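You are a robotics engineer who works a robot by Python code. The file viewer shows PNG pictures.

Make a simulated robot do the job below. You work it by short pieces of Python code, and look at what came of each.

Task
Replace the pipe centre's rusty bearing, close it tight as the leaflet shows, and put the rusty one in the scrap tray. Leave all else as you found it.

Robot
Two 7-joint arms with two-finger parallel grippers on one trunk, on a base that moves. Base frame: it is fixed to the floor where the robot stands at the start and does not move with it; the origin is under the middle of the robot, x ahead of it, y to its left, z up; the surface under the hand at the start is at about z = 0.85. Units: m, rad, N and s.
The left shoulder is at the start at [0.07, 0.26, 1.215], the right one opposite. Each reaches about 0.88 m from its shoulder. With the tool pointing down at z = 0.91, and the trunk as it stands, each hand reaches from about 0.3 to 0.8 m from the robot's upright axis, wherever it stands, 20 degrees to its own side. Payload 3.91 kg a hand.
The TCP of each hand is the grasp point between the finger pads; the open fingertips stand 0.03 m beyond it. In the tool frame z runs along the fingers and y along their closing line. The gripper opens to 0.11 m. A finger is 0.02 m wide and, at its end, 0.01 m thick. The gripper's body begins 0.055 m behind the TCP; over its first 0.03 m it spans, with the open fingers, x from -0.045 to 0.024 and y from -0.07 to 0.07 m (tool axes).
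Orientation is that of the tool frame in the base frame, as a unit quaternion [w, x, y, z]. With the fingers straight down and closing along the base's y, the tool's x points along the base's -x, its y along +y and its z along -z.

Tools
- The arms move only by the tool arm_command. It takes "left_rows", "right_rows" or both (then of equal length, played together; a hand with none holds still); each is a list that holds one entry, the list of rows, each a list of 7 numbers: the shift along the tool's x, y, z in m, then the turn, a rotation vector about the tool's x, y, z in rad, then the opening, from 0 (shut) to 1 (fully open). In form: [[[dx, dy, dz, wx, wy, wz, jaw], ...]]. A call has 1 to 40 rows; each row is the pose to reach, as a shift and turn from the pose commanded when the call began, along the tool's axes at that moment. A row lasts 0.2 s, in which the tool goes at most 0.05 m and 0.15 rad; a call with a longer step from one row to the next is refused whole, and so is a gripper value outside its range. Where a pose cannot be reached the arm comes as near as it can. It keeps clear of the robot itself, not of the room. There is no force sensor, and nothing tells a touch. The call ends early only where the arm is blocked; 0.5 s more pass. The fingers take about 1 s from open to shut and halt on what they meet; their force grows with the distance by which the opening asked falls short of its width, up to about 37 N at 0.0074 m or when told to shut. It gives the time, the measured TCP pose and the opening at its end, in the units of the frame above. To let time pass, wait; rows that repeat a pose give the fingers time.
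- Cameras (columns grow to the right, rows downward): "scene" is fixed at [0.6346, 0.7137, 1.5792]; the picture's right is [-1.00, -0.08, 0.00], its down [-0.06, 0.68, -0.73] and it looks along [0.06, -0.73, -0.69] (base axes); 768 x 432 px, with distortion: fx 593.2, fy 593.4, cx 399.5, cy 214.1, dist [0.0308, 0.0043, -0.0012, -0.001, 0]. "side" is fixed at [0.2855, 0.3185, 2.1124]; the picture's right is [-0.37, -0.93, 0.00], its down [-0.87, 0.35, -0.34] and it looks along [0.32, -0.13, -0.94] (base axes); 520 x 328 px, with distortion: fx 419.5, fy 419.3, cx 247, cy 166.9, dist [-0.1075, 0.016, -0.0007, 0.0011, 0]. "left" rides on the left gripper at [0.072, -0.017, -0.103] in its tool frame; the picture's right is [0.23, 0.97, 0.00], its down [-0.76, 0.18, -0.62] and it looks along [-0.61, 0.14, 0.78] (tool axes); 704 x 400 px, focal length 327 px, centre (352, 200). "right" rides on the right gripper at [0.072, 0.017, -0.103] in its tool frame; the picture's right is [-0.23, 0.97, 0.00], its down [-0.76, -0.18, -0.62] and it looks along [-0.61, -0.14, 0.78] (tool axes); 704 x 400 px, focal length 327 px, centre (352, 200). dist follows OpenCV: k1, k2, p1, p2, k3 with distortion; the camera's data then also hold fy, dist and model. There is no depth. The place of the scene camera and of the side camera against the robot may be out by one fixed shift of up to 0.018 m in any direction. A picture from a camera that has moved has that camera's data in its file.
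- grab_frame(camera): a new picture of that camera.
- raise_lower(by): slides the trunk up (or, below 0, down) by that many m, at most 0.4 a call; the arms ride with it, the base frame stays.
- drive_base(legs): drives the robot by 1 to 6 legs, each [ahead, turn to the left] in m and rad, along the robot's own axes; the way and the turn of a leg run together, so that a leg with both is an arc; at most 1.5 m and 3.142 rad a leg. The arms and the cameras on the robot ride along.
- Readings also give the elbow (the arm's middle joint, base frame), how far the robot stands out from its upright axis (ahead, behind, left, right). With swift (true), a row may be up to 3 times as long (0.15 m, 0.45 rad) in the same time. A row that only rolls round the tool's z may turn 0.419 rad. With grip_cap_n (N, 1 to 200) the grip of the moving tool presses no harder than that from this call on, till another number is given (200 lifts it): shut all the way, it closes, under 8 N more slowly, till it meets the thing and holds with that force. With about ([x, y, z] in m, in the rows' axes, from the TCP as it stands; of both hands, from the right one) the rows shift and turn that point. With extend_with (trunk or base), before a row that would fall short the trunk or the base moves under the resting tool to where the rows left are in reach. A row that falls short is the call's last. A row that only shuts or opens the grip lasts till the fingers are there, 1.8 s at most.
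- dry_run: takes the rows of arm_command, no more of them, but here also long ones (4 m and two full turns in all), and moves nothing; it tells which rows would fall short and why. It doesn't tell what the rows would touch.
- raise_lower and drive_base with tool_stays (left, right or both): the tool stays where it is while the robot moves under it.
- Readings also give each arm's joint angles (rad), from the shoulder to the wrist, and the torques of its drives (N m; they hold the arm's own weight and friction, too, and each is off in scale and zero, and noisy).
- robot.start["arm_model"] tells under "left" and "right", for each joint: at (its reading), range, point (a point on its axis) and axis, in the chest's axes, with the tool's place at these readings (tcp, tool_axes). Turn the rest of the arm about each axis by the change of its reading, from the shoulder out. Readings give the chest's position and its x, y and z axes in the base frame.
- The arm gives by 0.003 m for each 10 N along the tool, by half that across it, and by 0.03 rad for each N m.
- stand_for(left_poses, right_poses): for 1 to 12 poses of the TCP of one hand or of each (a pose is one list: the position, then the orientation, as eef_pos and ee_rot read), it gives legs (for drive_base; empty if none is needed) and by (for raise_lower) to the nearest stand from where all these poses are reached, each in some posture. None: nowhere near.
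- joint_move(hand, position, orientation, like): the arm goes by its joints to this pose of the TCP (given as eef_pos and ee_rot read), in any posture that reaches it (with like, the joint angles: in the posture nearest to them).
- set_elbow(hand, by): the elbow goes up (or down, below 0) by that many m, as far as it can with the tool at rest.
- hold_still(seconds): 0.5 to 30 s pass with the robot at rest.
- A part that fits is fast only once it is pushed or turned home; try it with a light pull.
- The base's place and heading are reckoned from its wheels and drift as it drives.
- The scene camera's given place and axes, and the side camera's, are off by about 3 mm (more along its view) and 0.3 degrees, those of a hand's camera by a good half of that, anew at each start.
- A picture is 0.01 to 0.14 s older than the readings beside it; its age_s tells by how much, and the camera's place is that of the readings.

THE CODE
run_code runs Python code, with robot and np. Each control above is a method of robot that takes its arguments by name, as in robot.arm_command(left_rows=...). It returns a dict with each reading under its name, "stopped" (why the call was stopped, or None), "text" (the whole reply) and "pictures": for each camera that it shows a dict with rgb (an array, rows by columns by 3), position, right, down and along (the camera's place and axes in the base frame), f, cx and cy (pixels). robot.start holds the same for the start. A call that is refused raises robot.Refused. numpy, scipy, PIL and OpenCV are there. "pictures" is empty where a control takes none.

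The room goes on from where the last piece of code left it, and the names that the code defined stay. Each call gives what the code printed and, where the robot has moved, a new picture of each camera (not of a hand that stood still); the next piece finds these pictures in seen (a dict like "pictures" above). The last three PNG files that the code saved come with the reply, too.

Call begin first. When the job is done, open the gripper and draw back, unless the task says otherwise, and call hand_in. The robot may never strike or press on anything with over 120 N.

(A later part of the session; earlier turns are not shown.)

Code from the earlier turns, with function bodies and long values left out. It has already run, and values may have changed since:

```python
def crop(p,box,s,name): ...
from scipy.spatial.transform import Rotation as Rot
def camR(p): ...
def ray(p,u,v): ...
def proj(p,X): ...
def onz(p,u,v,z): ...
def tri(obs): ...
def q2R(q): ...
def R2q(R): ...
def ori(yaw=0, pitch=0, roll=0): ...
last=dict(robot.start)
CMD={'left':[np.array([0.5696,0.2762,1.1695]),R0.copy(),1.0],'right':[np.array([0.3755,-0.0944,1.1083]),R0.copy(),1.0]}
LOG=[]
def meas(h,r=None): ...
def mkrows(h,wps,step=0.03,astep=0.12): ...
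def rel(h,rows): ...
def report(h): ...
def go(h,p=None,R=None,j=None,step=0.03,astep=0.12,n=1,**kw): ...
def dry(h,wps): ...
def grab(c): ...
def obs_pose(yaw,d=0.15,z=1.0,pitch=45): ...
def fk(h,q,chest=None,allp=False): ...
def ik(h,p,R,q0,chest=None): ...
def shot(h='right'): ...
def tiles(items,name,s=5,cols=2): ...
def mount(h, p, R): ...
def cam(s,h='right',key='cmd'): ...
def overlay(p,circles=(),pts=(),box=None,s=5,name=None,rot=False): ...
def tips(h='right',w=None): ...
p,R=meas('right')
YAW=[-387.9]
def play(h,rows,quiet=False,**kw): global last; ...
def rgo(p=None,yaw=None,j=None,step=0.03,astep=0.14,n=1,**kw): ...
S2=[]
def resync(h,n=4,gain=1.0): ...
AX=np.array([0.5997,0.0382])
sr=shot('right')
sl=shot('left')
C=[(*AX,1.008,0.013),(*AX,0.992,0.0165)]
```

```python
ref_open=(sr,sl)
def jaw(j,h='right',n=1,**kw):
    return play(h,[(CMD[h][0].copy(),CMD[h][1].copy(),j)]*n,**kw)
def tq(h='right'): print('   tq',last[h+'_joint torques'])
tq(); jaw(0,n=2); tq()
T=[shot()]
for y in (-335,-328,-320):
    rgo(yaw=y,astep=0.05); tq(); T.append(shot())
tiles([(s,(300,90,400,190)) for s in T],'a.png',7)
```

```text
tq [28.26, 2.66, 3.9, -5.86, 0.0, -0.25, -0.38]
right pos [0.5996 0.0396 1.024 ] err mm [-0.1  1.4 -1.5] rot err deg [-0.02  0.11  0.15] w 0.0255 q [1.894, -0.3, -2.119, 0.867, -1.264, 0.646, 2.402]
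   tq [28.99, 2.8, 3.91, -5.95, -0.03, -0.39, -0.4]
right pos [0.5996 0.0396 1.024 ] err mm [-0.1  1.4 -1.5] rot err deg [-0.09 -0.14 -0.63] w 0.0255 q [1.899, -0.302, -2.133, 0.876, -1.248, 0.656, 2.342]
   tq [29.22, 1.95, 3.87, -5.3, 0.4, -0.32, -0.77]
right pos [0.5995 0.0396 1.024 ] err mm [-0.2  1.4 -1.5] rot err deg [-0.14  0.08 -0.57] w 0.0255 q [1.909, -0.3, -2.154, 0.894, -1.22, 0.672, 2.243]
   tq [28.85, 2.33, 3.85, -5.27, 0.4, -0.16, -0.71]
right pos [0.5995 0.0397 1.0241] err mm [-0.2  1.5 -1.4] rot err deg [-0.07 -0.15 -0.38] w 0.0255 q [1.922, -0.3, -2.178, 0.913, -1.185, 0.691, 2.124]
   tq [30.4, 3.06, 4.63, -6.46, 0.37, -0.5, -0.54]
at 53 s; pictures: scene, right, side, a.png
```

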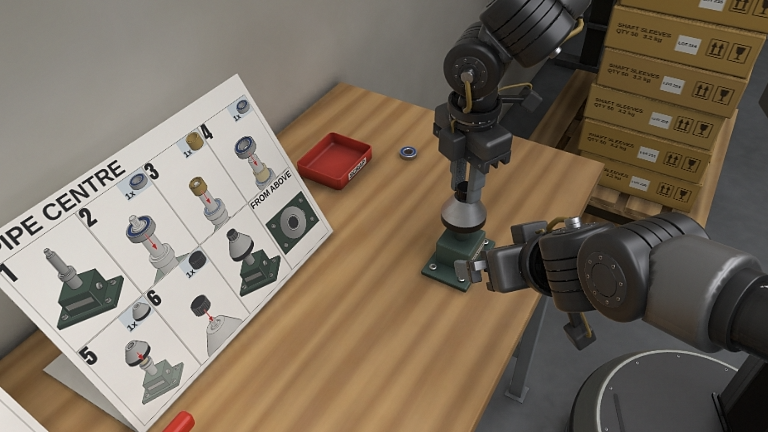

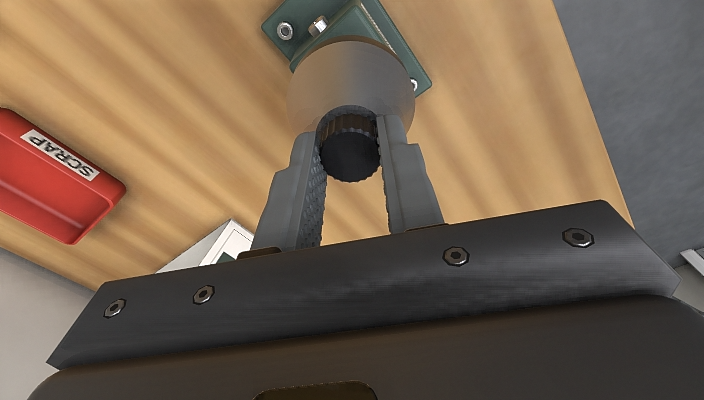

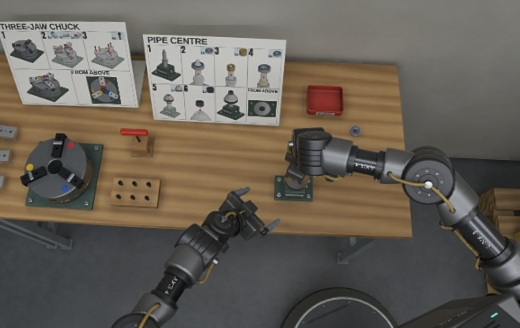

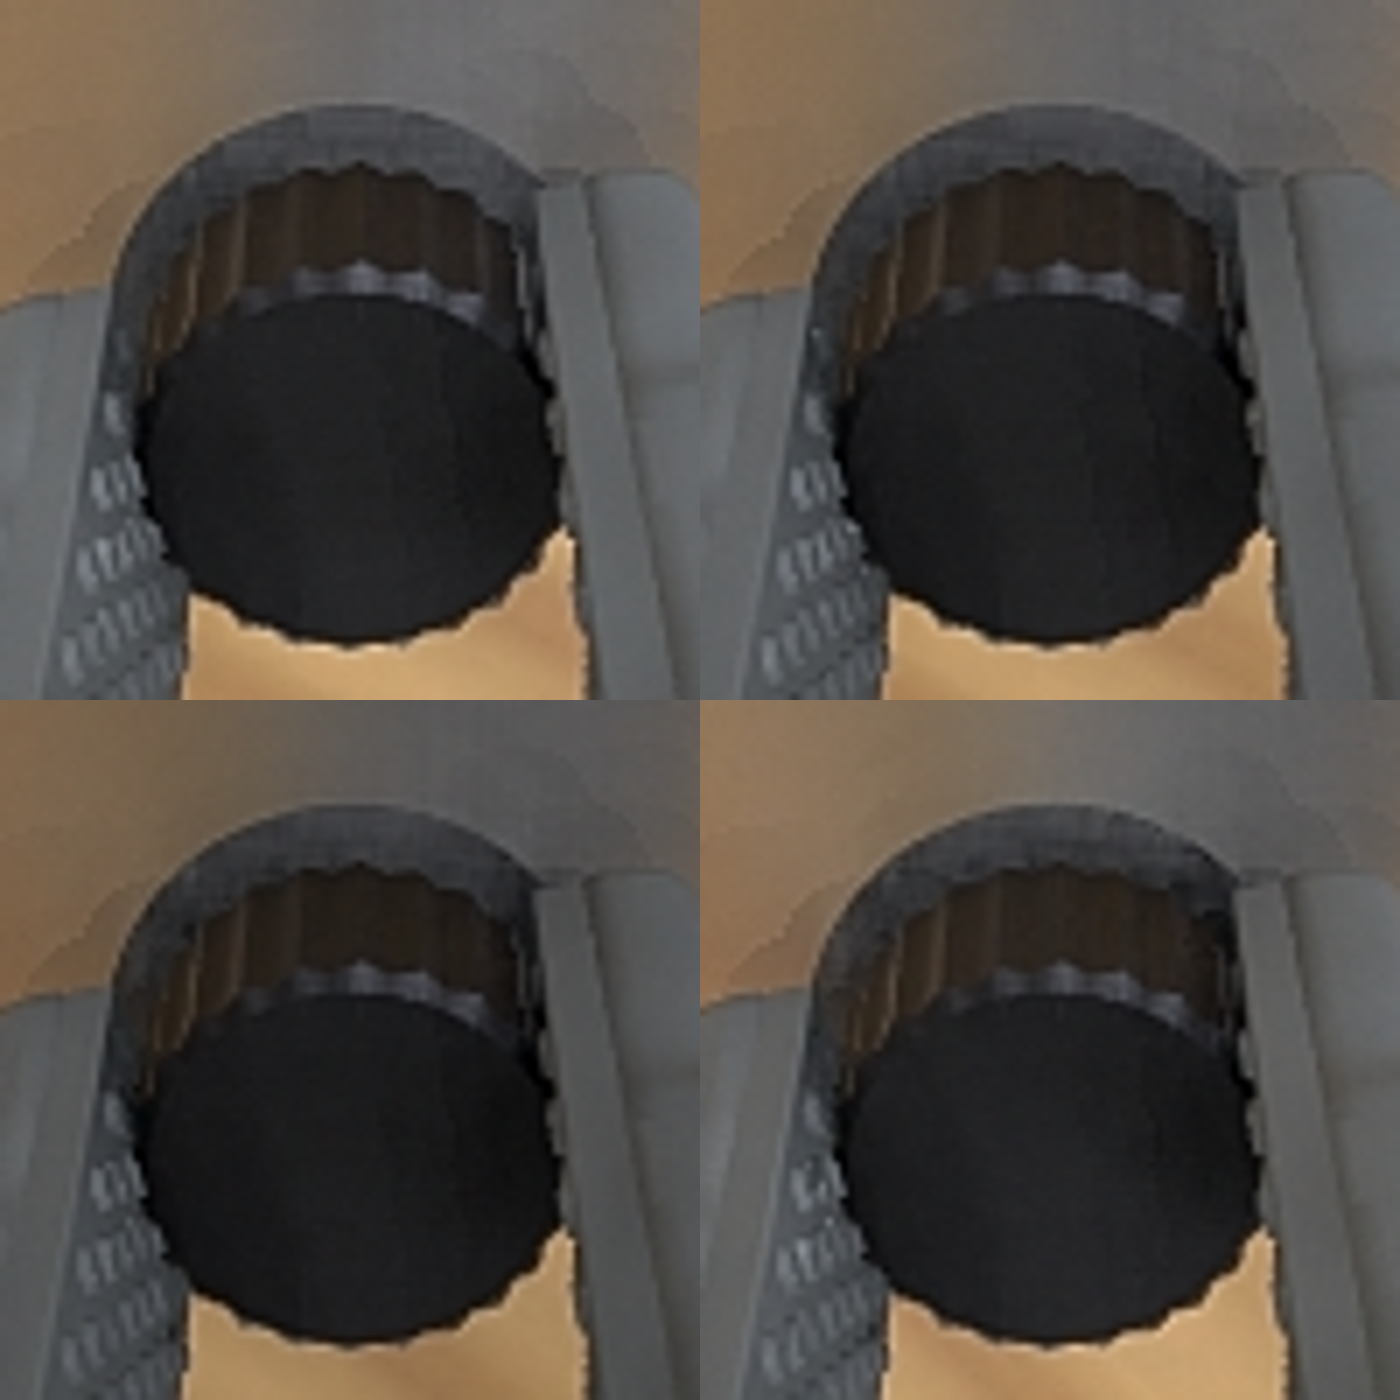

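```python
L0=shot('left')
T=[]
for y in (-250,-160,-70,-40):
    z=1.0255+0.0015*(y+340)/360
    rgo([*AX,z],y); tq(); T.append(shot())
    if y==-70: L1=shot('left')
tiles([(s,(300,90,400,190)) for s in T],'a.png',6)
overlay(cam(L1,'left'),C,tips(),(250,90,400,250),6,'b.png',True)
```

```text
right pos [0.5992 0.0389 1.0249] err mm [-0.5  0.7 -1. ] rot err deg [ 0.03 -0.16  0.11] w 0.0255 q [1.969, -0.304, -2.274, 0.984, -1.042, 0.757, 1.007]
   tq [30.33, 3.65, 4.35, -7.01, 0.3, -0.58, -0.43]
right pos [0.5991 0.0384 1.0252] err mm [-0.6  0.2 -1.1] rot err deg [-0.02  0.11  0.28] w 0.0255 q [1.981, -0.307, -2.3, 0.993, -1.009, 0.78, -0.545]
   tq [29.46, 4.07, 3.32, -7.68, 0.64, -1.03, -0.39]
right pos [0.5993 0.0403 1.0251] err mm [-0.4  2.1 -1.5] rot err deg [-0.12  0.23 -0.05] w 0.0255 q [1.983, -0.309, -2.313, 1.002, -0.99, 0.78, -2.094]
   tq [28.51, 2.87, 3.32, -6.69, 0.17, -0.23, -0.48]
right pos [0.5994 0.0404 1.0252] err mm [-0.3  2.2 -1.6] rot err deg [0.   0.   0.12] w 0.0255 q [2.009, -0.314, -2.363, 1.033, -0.906, 0.808, -2.559]
   tq [28.31, 2.9, 3.18, -6.98, 0.02, -0.06, -0.42]
at 62 s; pictures: scene, right, side, a.png, b.png
```

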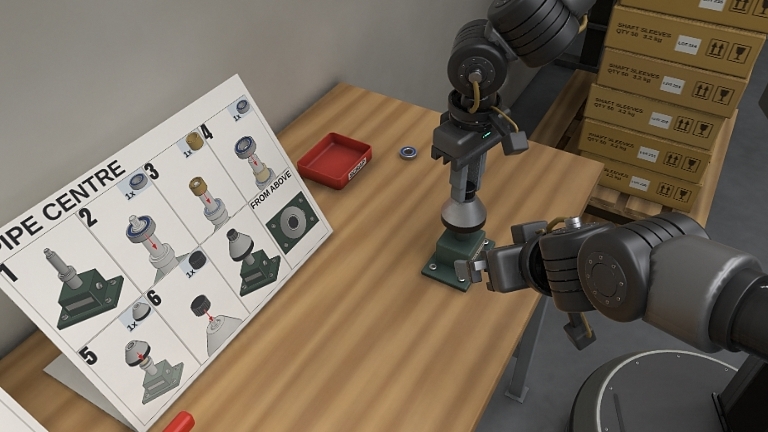

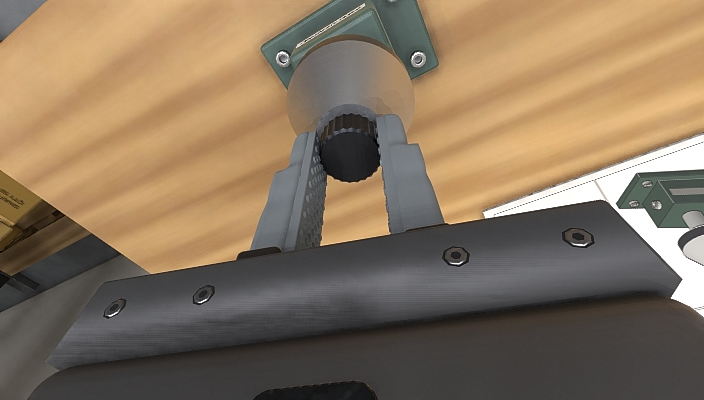

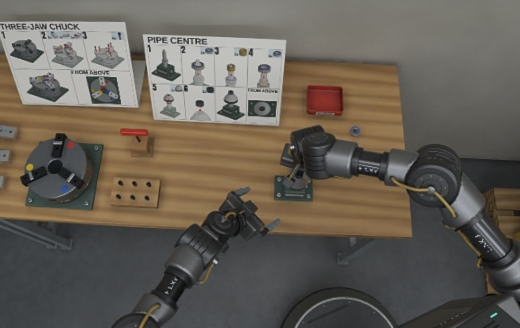

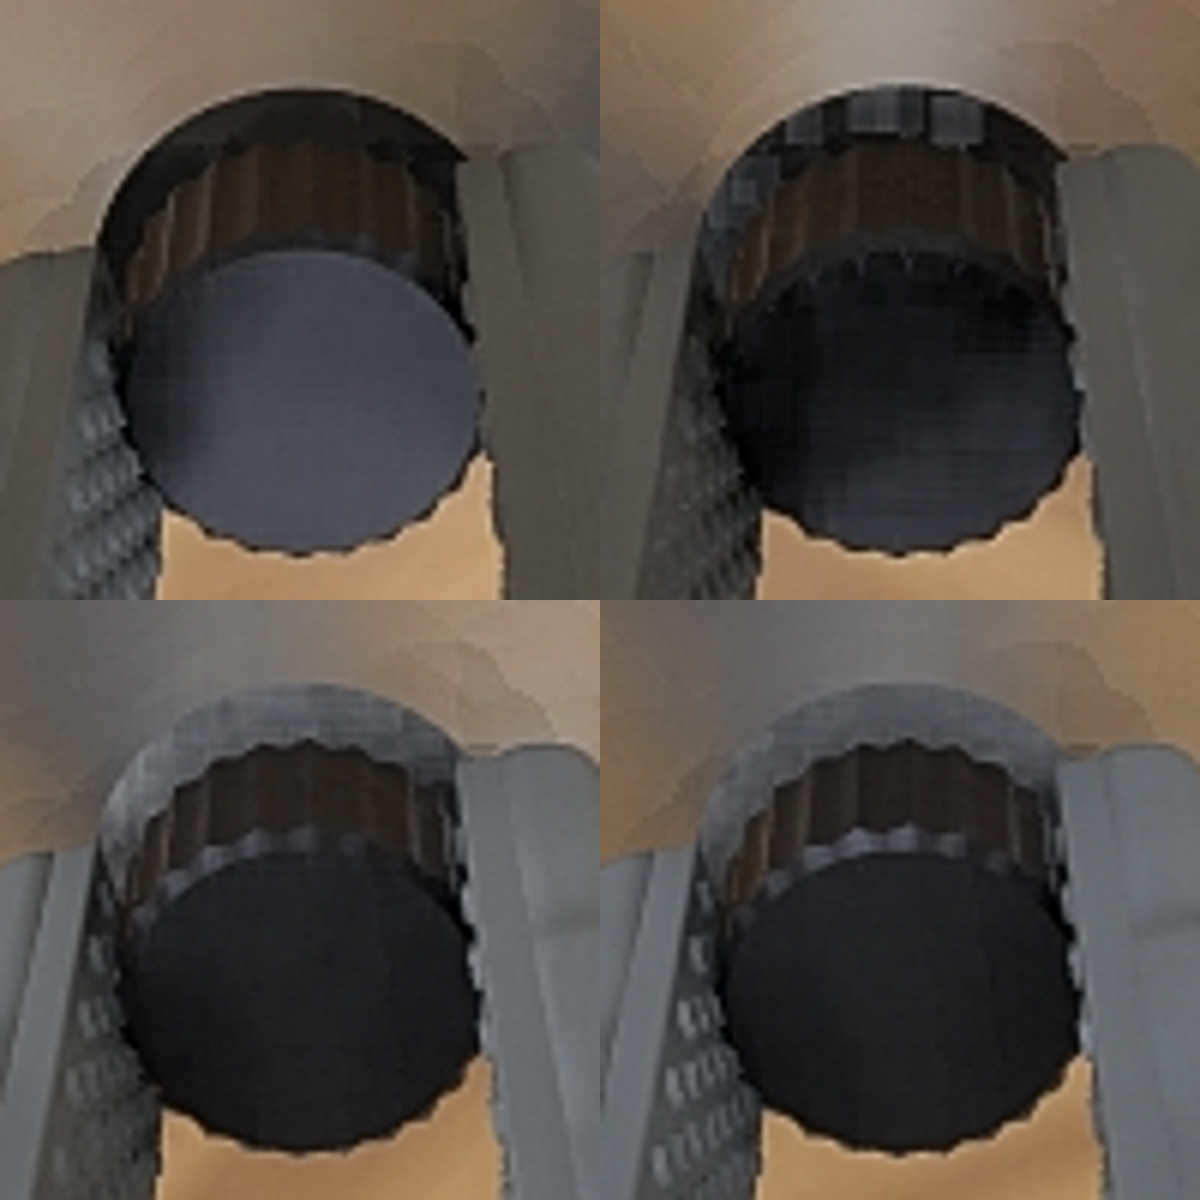

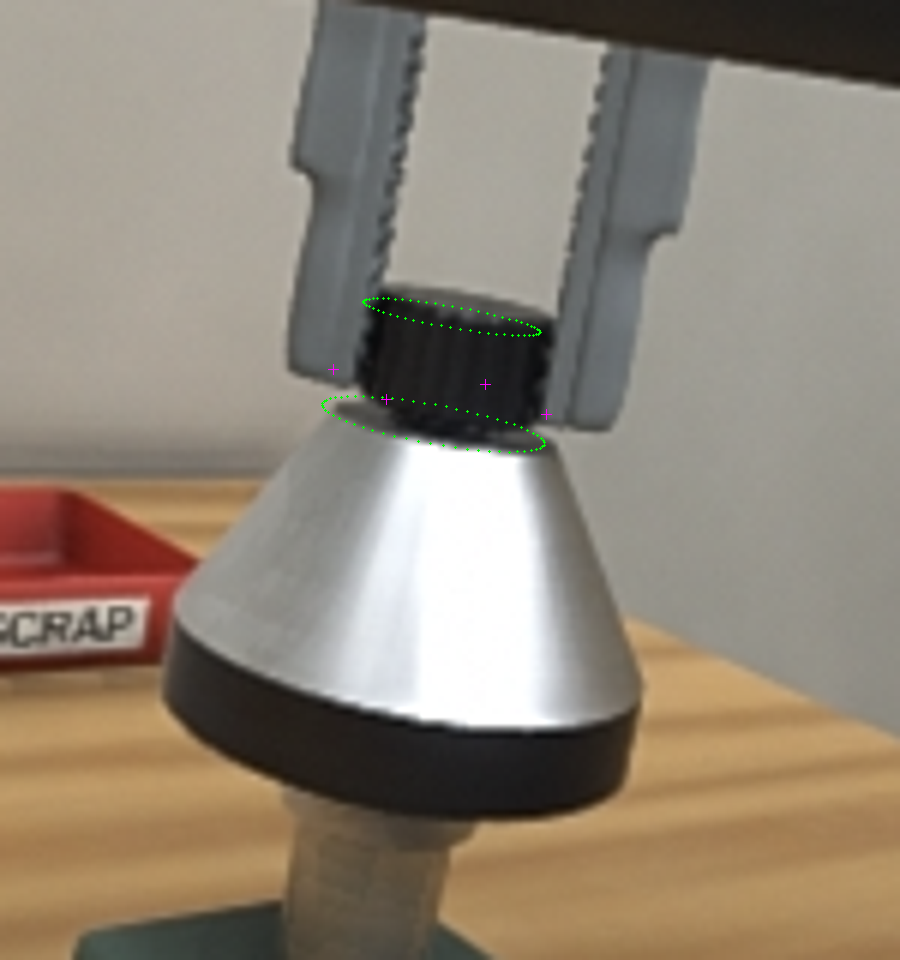

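```python
total=300
def pulltest(d=0.003):
    p=CMD['right'][0].copy(); a=shot(); z0=last['right_eef_pos'][2]; tq()
    rgo(p+[0,0,d]); tq(); b=shot(); l=shot('left'); print('rise mm',(last['right_eef_pos'][2]-z0)*1000)
    tiles([(a,(290,20,410,190)),(b,(290,20,410,190))],'a.png',5)
    overlay(cam(l,'left'),C,tips(),(250,120,400,250),6,'b.png',True)
    return p
p_=pulltest()
```

```text
tq [28.31, 2.9, 3.18, -6.98, 0.02, -0.06, -0.42]
right pos [0.5995 0.0404 1.0252] err mm [-0.2  2.2 -4.6] rot err deg [-0.11  0.04  0.12] w 0.0255 q [2.012, -0.314, -2.363, 1.037, -0.906, 0.81, -2.557]
   tq [35.05, 4.63, 4.1, -9.35, 0.19, -0.55, -0.39]
rise mm 0.0
at 63 s; pictures: scene, side, a.png, b.png
```

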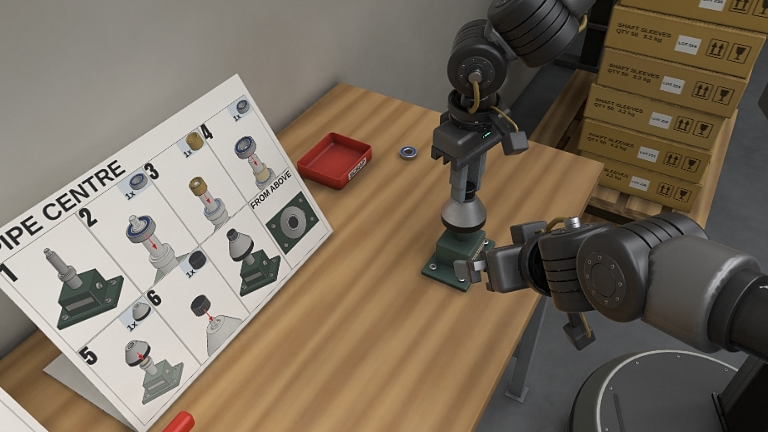

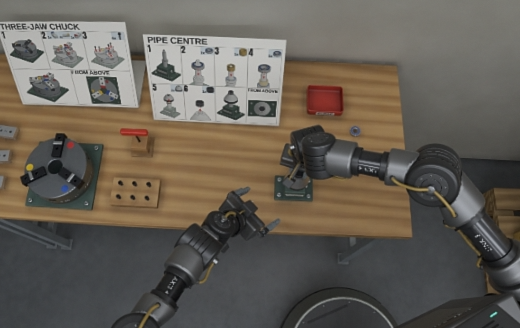

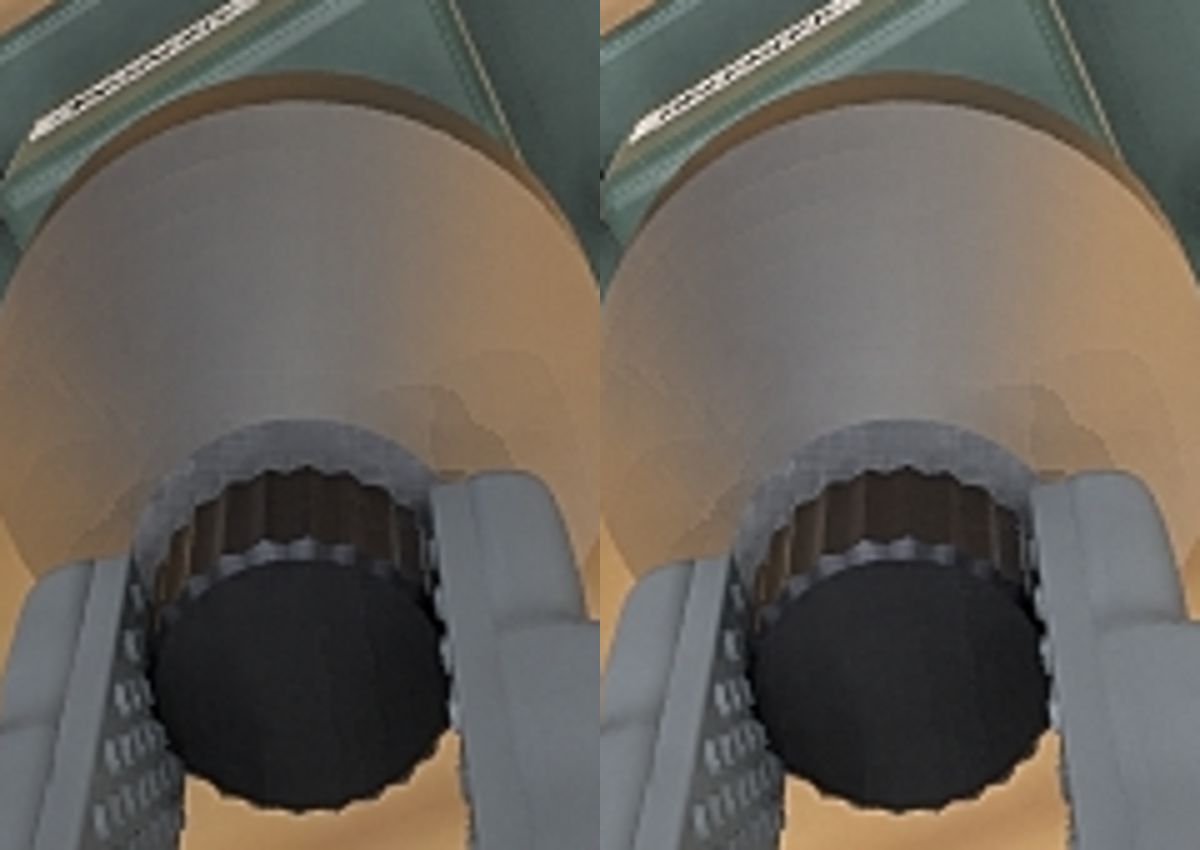

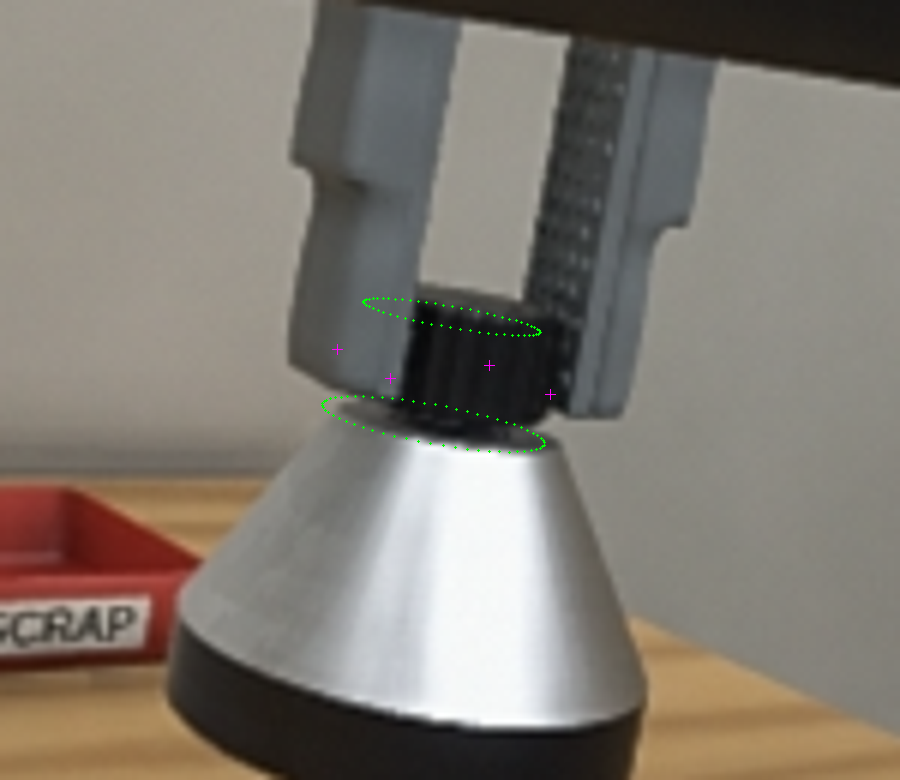

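```python
rgo(p_)
def stroke_out(pre=0.001):
    global total
    z0=1.0255+0.0015*total/360
    jaw(0.36,n=2,quiet=True); rgo([*AX,z0],-340,astep=0.3,quiet=True); jaw(0,n=2); tq()
    for y in (-265,-190,-115,-40):
        total+=75
        rgo([*AX,1.0255+0.0015*total/360+pre],y,astep=0.2); print(total,end=''); tq()
stroke_out()
p_=pulltest(0.002)
```

```text
right pos [0.5994 0.0404 1.0252] err mm [-0.3  2.2 -1.6] rot err deg [-0.15 -0.07  0.12] w 0.0255 q [2.009, -0.314, -2.365, 1.033, -0.904, 0.81, -2.557]
right pos [0.599  0.0383 1.0269] err mm [-0.7  0.1  0.1] rot err deg [-0.13  0.09  0.04] w 0.0255 q [1.901, -0.302, -2.124, 0.869, -1.262, 0.654, 2.405]
   tq [28.56, 2.41, 4.09, -5.49, -0.05, -0.12, -0.42]
right pos [0.5987 0.0385 1.0272] err mm [-1.   0.3 -0.9] rot err deg [0.   0.   0.27] w 0.0255 q [1.979, -0.307, -2.288, 0.991, -1.025, 0.77, 1.279]
375   tq [30.33, 3.46, 4.1, -7.13, 0.16, -0.55, -0.31]
right pos [0.5995 0.0395 1.0267] err mm [-0.2  1.3 -1.7] rot err deg [0.   0.   0.13] w 0.0255 q [1.979, -0.304, -2.288, 0.995, -1.021, 0.768, -0.023]
450   tq [30.73, 3.8, 4.53, -7.04, 0.38, -0.59, -0.35]
right pos [0.5997 0.0392 1.027 ] err mm [ 0.   1.  -1.7] rot err deg [0.04 0.16 0.09] w 0.0255 q [1.988, -0.307, -2.311, 1.004, -0.99, 0.785, -1.311]
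525   tq [30.33, 3.93, 3.81, -7.41, 0.5, -0.57, -0.46]
right pos [0.5999 0.0389 1.0277] err mm [ 0.2  0.7 -1.3] rot err deg [-0.07  0.15  0.01] w 0.0255 q [2.004, -0.314, -2.351, 1.025, -0.93, 0.806, -2.574]
600   tq [30.19, 4.01, 4.0, -7.27, 0.21, -0.52, -0.36]
   tq [30.19, 4.01, 4.0, -7.27, 0.21, -0.52, -0.36]
right pos [0.5999 0.0389 1.0277] err mm [ 0.2  0.7 -3.3] rot err deg [-0.07  0.15  0.01] w 0.0255 q [2.005, -0.312, -2.349, 1.026, -0.93, 0.806, -2.573]
   tq [33.27, 4.86, 4.35, -8.56, 0.18, -0.61, -0.33]
rise mm 0.0
at 79 s; pictures: scene, side, a.png, b.png
```

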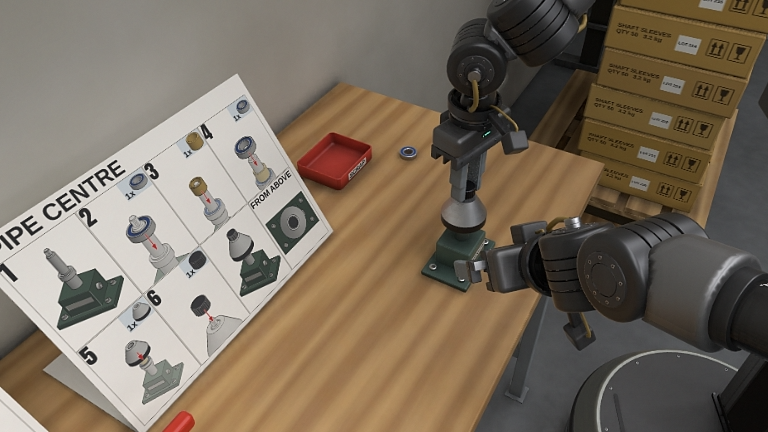

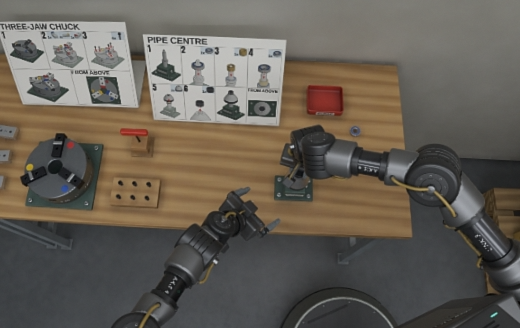

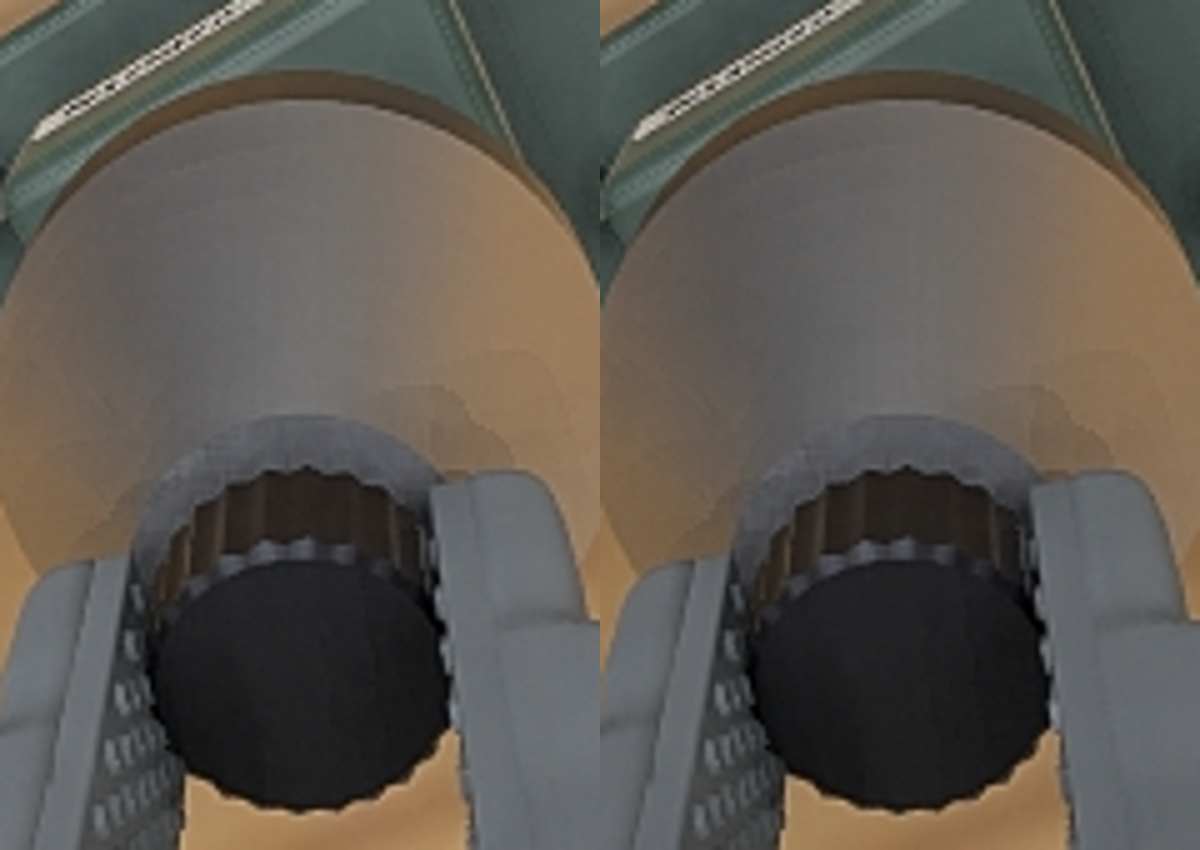

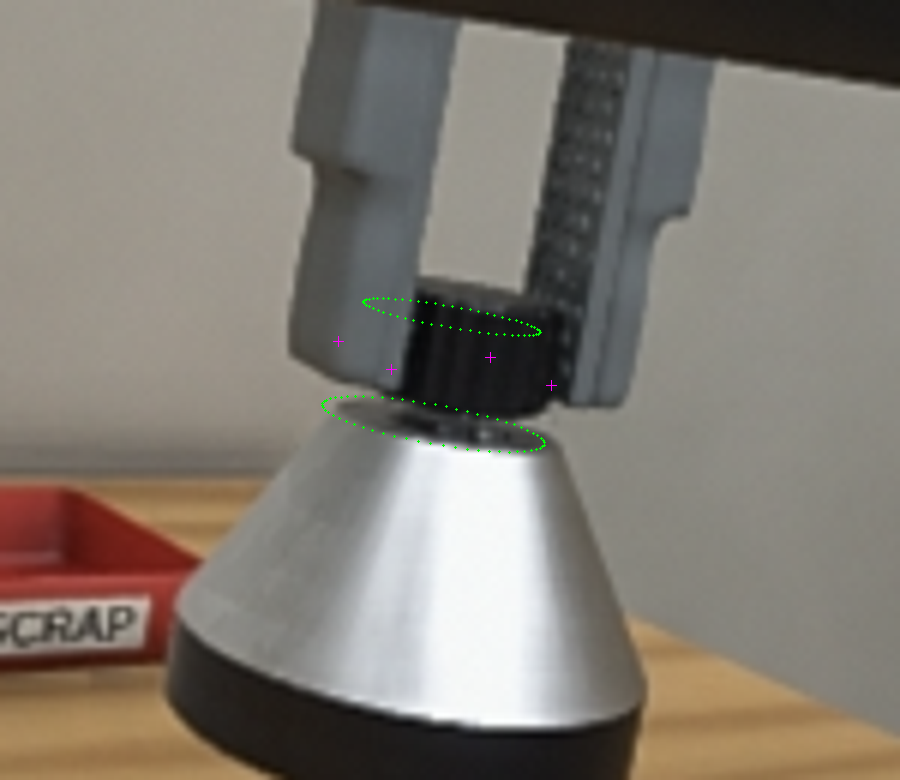

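```python
rgo(p_-[0,0,0.001])
stroke_out()
p_=pulltest(0.002)
```

```text
right pos [0.5999 0.0389 1.0277] err mm [ 0.2  0.7 -0.3] rot err deg [-0.11  0.04  0.01] w 0.0255 q [2.004, -0.312, -2.351, 1.023, -0.929, 0.806, -2.573]
right pos [0.6004 0.0388 1.0274] err mm [ 0.7  0.6 -0.6] rot err deg [ 0.04 -0.23 -0.19] w 0.0257 q [1.892, -0.298, -2.087, 0.85, -1.3, 0.628, 2.381]
   tq [28.3, 2.48, 4.16, -4.95, -0.23, -0.17, -0.45]
right pos [0.5997 0.0393 1.0279] err mm [ 0.   1.1 -1.4] rot err deg [ 0.24  0.09 -0.06] w 0.0257 q [1.986, -0.302, -2.297, 1.002, -1.004, 0.777, 1.3]
675   tq [30.43, 4.49, 2.66, -6.95, -0.32, -0.49, -0.45]
right pos [0.5992 0.0389 1.0283] err mm [-0.5  0.7 -1.3] rot err deg [0.01 0.11 0.13] w 0.0257 q [1.99, -0.305, -2.295, 0.997, -1.016, 0.784, -0.019]
750   tq [30.17, 3.85, 4.17, -7.35, 0.42, -0.77, -0.42]
right pos [0.599  0.0378 1.0282] err mm [-0.7 -0.4 -1.7] rot err deg [-0.12  0.19  0.25] w 0.0257 q [1.995, -0.309, -2.32, 1.005, -0.981, 0.796, -1.309]
825   tq [30.68, 4.69, 4.0, -8.23, 0.64, -1.16, -0.49]
right pos [0.5995 0.0381 1.0284] err mm [-0.2 -0.1 -1.8] rot err deg [0.04 0.11 0.12] w 0.0257 q [2.016, -0.312, -2.363, 1.037, -0.904, 0.815, -2.555]
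900   tq [31.09, 3.28, 4.11, -6.95, -0.12, 0.31, -0.32]
   tq [31.09, 3.28, 4.11, -6.95, -0.12, 0.31, -0.32]
right pos [0.5995 0.0381 1.0284] err mm [-0.2 -0.1 -3.8] rot err deg [0.04 0.11 0.12] w 0.0257 q [2.018, -0.312, -2.363, 1.038, -0.904, 0.815, -2.555]
   tq [34.09, 4.62, 5.19, -8.17, 0.07, 0.04, -0.32]
rise mm 0.0
at 95 s; pictures: scene, side, a.png, b.png
```

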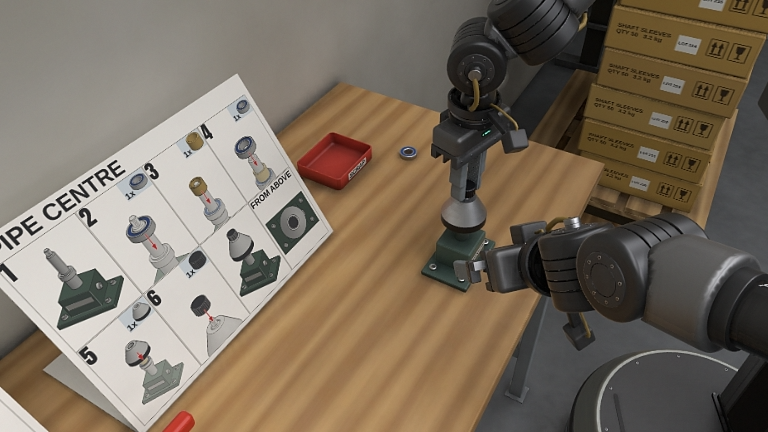

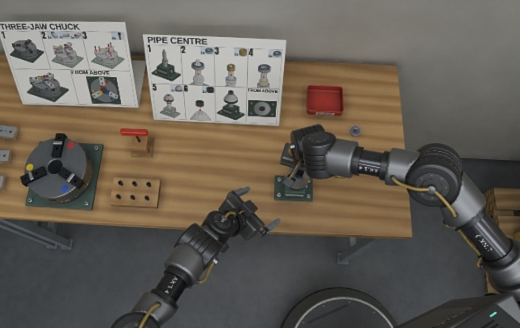

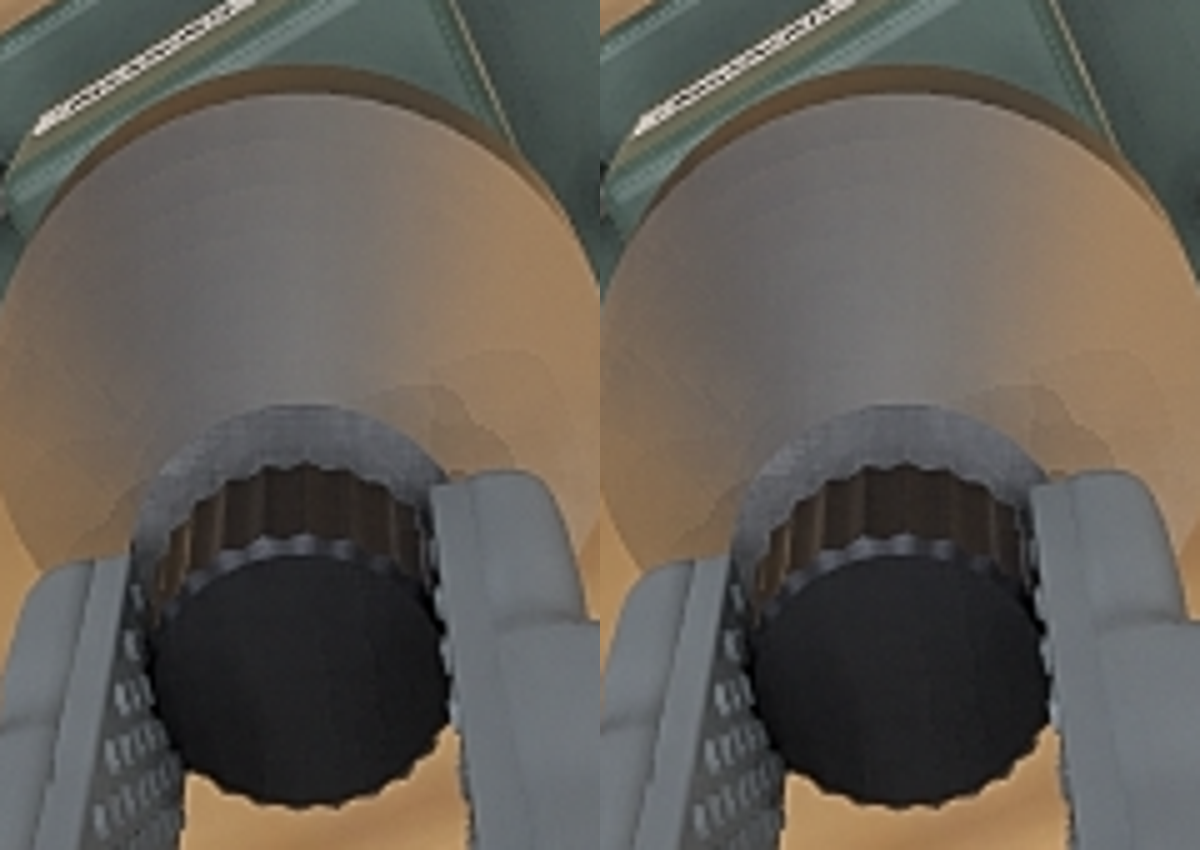

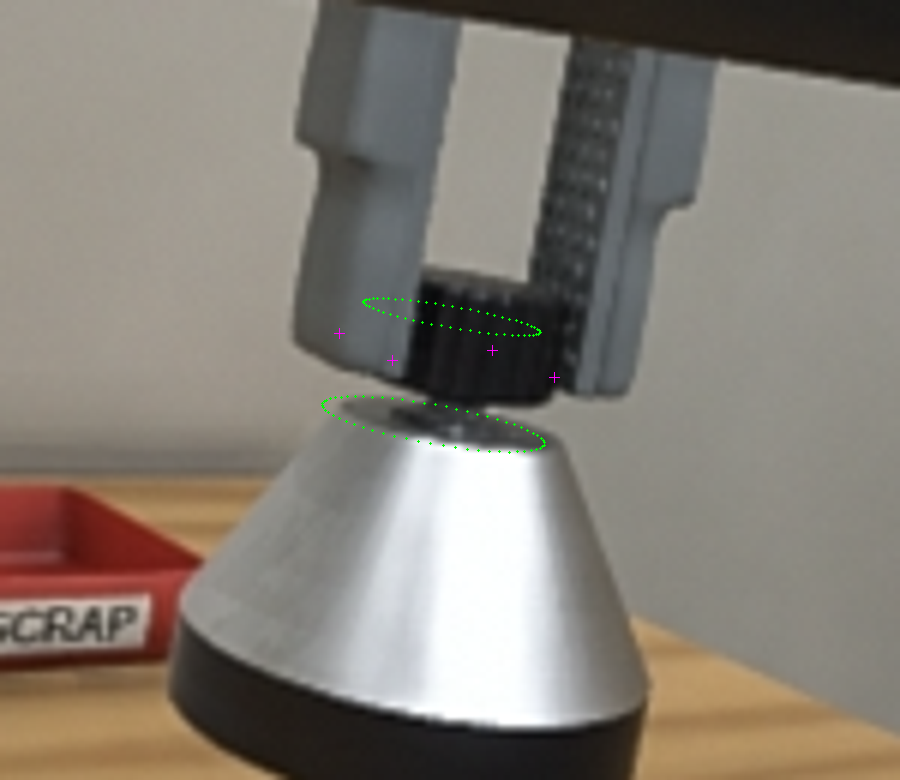

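```python
rgo(p_-[0,0,0.001])
stroke_out()
p_=pulltest(0.002)
```

```text
right pos [0.5994 0.0381 1.0284] err mm [-0.3 -0.1 -0.9] rot err deg [-0.11  0.04  0.12] w 0.0257 q [2.016, -0.312, -2.365, 1.037, -0.902, 0.815, -2.555]
right pos [0.5989 0.0391 1.0288] err mm [-0.8  0.9 -0.5] rot err deg [0.   0.   0.04] w 0.0252 q [1.887, -0.297, -2.082, 0.852, -1.304, 0.62, 2.377]
   tq [29.19, 2.96, 3.67, -5.69, -0.04, -0.6, -0.41]
right pos [0.5992 0.039  1.0291] err mm [-0.5  0.8 -1.5] rot err deg [0.16 0.01 0.19] w 0.0252 q [1.979, -0.304, -2.285, 0.993, -1.025, 0.77, 1.281]
975   tq [29.81, 3.19, 3.71, -7.35, 0.21, -0.38, -0.34]
right pos [0.5989 0.039  1.0301] err mm [-0.8  0.8 -0.8] rot err deg [0.01 0.11 0.02] w 0.0252 q [1.986, -0.305, -2.3, 0.995, -1.009, 0.784, -0.017]
1050   tq [30.6, 4.5, 2.91, -7.09, -0.15, -0.77, -0.41]
right pos [0.5988 0.0393 1.0304] err mm [-0.9  1.1 -0.8] rot err deg [-0.12  0.19  0.09] w 0.0252 q [1.993, -0.311, -2.321, 1.004, -0.981, 0.796, -1.304]
1125   tq [30.03, 4.24, 4.01, -7.3, 0.23, -0.6, -0.47]
right pos [0.5996 0.038  1.0296] err mm [-0.1 -0.2 -1.9] rot err deg [-0.11  0.04  0.01] w 0.0252 q [2.012, -0.311, -2.349, 1.031, -0.925, 0.808, -2.569]
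1200   tq [30.67, 4.93, 1.89, -7.46, -0.42, -0.69, -0.43]
   tq [30.67, 4.93, 1.89, -7.46, -0.42, -0.69, -0.43]
right pos [0.5996 0.038  1.0296] err mm [-0.1 -0.2 -3.9] rot err deg [-0.11  0.04  0.23] w 0.0252 q [2.014, -0.311, -2.349, 1.033, -0.925, 0.808, -2.571]
   tq [33.48, 6.26, 3.26, -8.49, -0.48, -0.85, -0.37]
rise mm 0.0
at 111 s; pictures: scene, side, a.png, b.png
```

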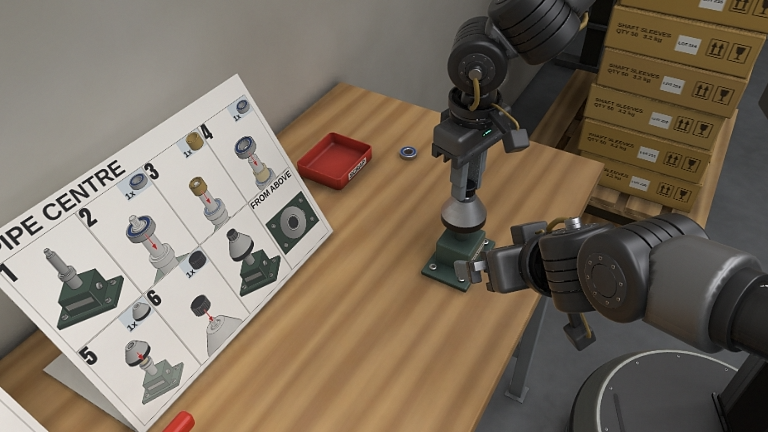

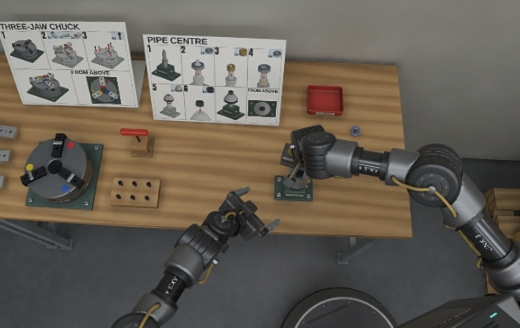

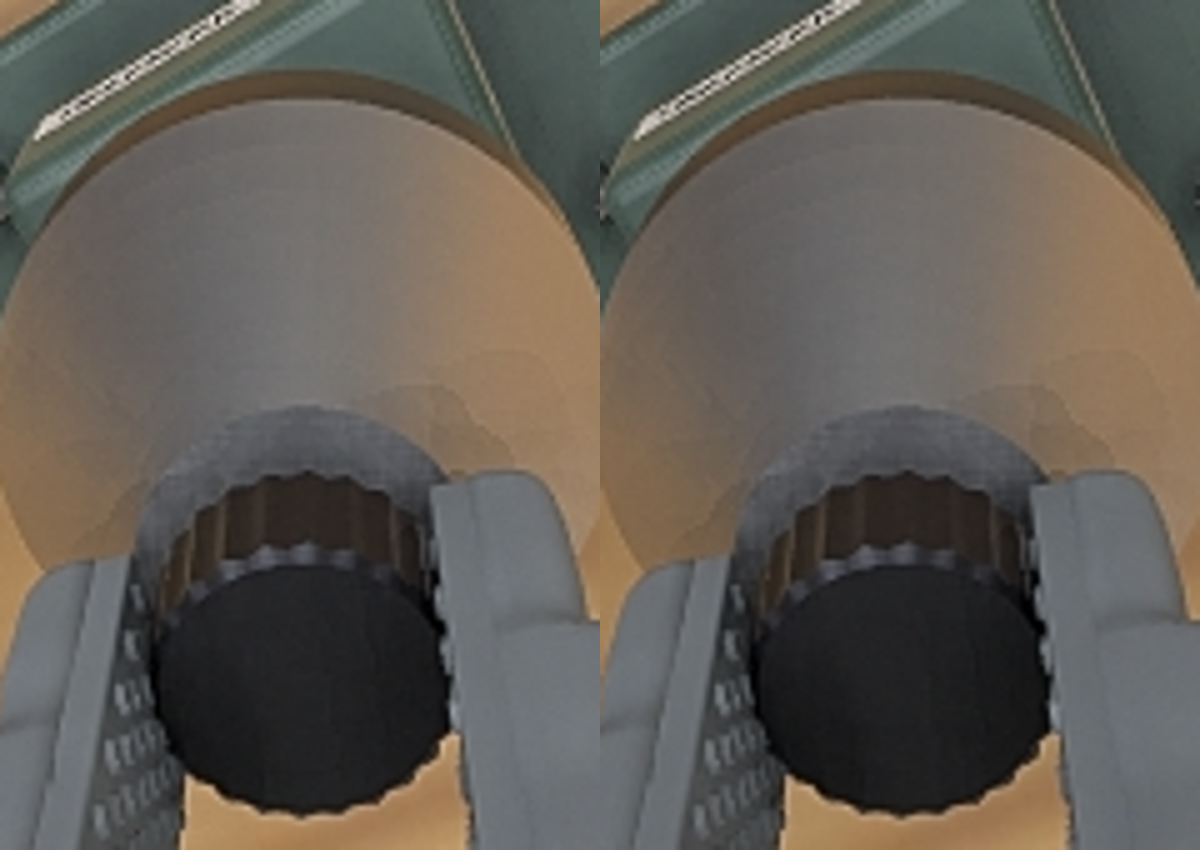

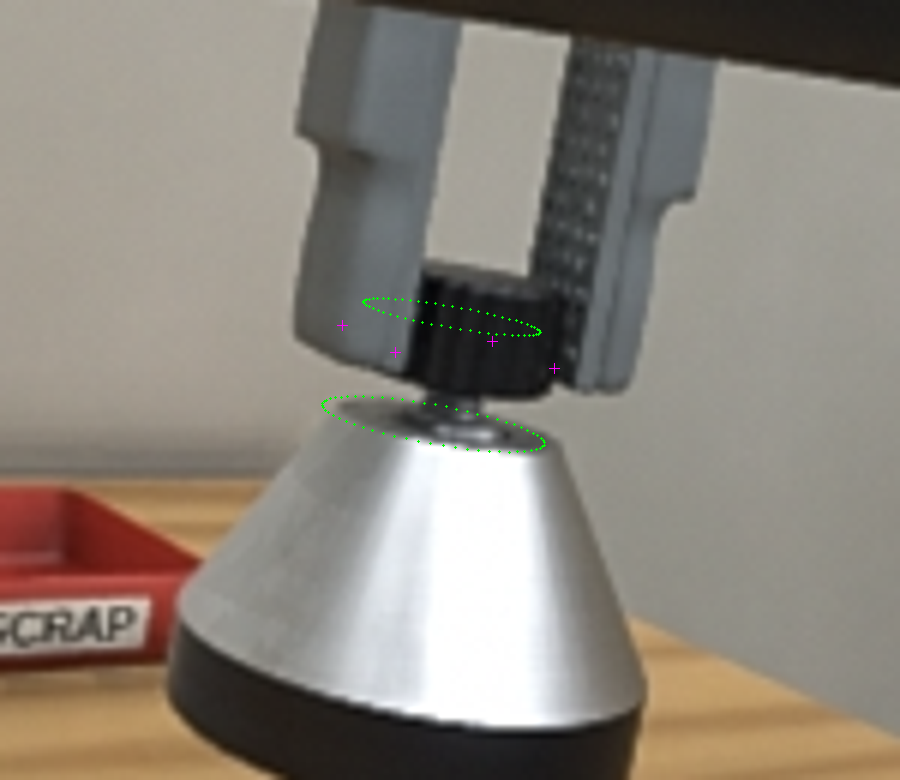

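```python
rgo(p_-[0,0,0.001])
stroke_out()
p_=pulltest(0.002)
```

```text
right pos [0.5996 0.038  1.0296] err mm [-0.1 -0.2 -0.9] rot err deg [0.   0.   0.23] w 0.0252 q [2.012, -0.311, -2.351, 1.031, -0.923, 0.808, -2.571]
right pos [0.6002 0.0392 1.0299] err mm [ 0.5  1.  -0.6] rot err deg [ 0.    0.   -0.08] w 0.0255 q [1.899, -0.302, -2.101, 0.852, -1.292, 0.646, 2.382]
   tq [28.3, 2.94, 4.0, -5.37, -0.23, -0.14, -0.41]
right pos [0.5997 0.0395 1.0302] err mm [ 0.   1.3 -1.6] rot err deg [ 0.    0.   -0.06] w 0.0255 q [1.983, -0.304, -2.285, 0.99, -1.03, 0.773, 1.278]
1275   tq [32.1, 4.76, 2.56, -7.58, -0.56, -0.54, -0.42]
right pos [0.5994 0.0386 1.0293] err mm [-0.3  0.4 -2.8] rot err deg [0.13 0.22 0.24] w 0.0255 q [1.984, -0.304, -2.288, 0.995, -1.021, 0.775, -0.024]
1350   tq [30.77, 4.38, 2.41, -7.22, -0.63, -0.57, -0.4]
right pos [0.5997 0.0381 1.0296] err mm [ 0.  -0.1 -2.8] rot err deg [-0.12  0.19 -0.07] w 0.0255 q [2.0, -0.309, -2.321, 1.011, -0.976, 0.798, -1.295]
1425   tq [30.32, 4.05, 3.97, -7.12, 0.26, -0.35, -0.45]
right pos [0.5998 0.0396 1.0314] err mm [ 0.1  1.4 -1.3] rot err deg [0.   0.   0.12] w 0.0255 q [2.032, -0.314, -2.374, 1.044, -0.885, 0.829, -2.539]
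1500   tq [28.56, 4.24, 3.7, -6.53, -0.01, -0.2, -0.35]
   tq [28.56, 4.24, 3.7, -6.53, -0.01, -0.2, -0.35]
right pos [0.5997 0.0385 1.0334] err mm [ 0.   0.3 -1.3] rot err deg [ 0.    0.   -0.13] w 0.0255 q [2.035, -0.316, -2.375, 1.04, -0.887, 0.836, -2.539]
   tq [28.41, 3.31, 2.9, -7.35, -0.16, -0.05, -0.42]
rise mm 2.0000000000000018
at 127 s; pictures: scene, right, side, a.png, b.png
```

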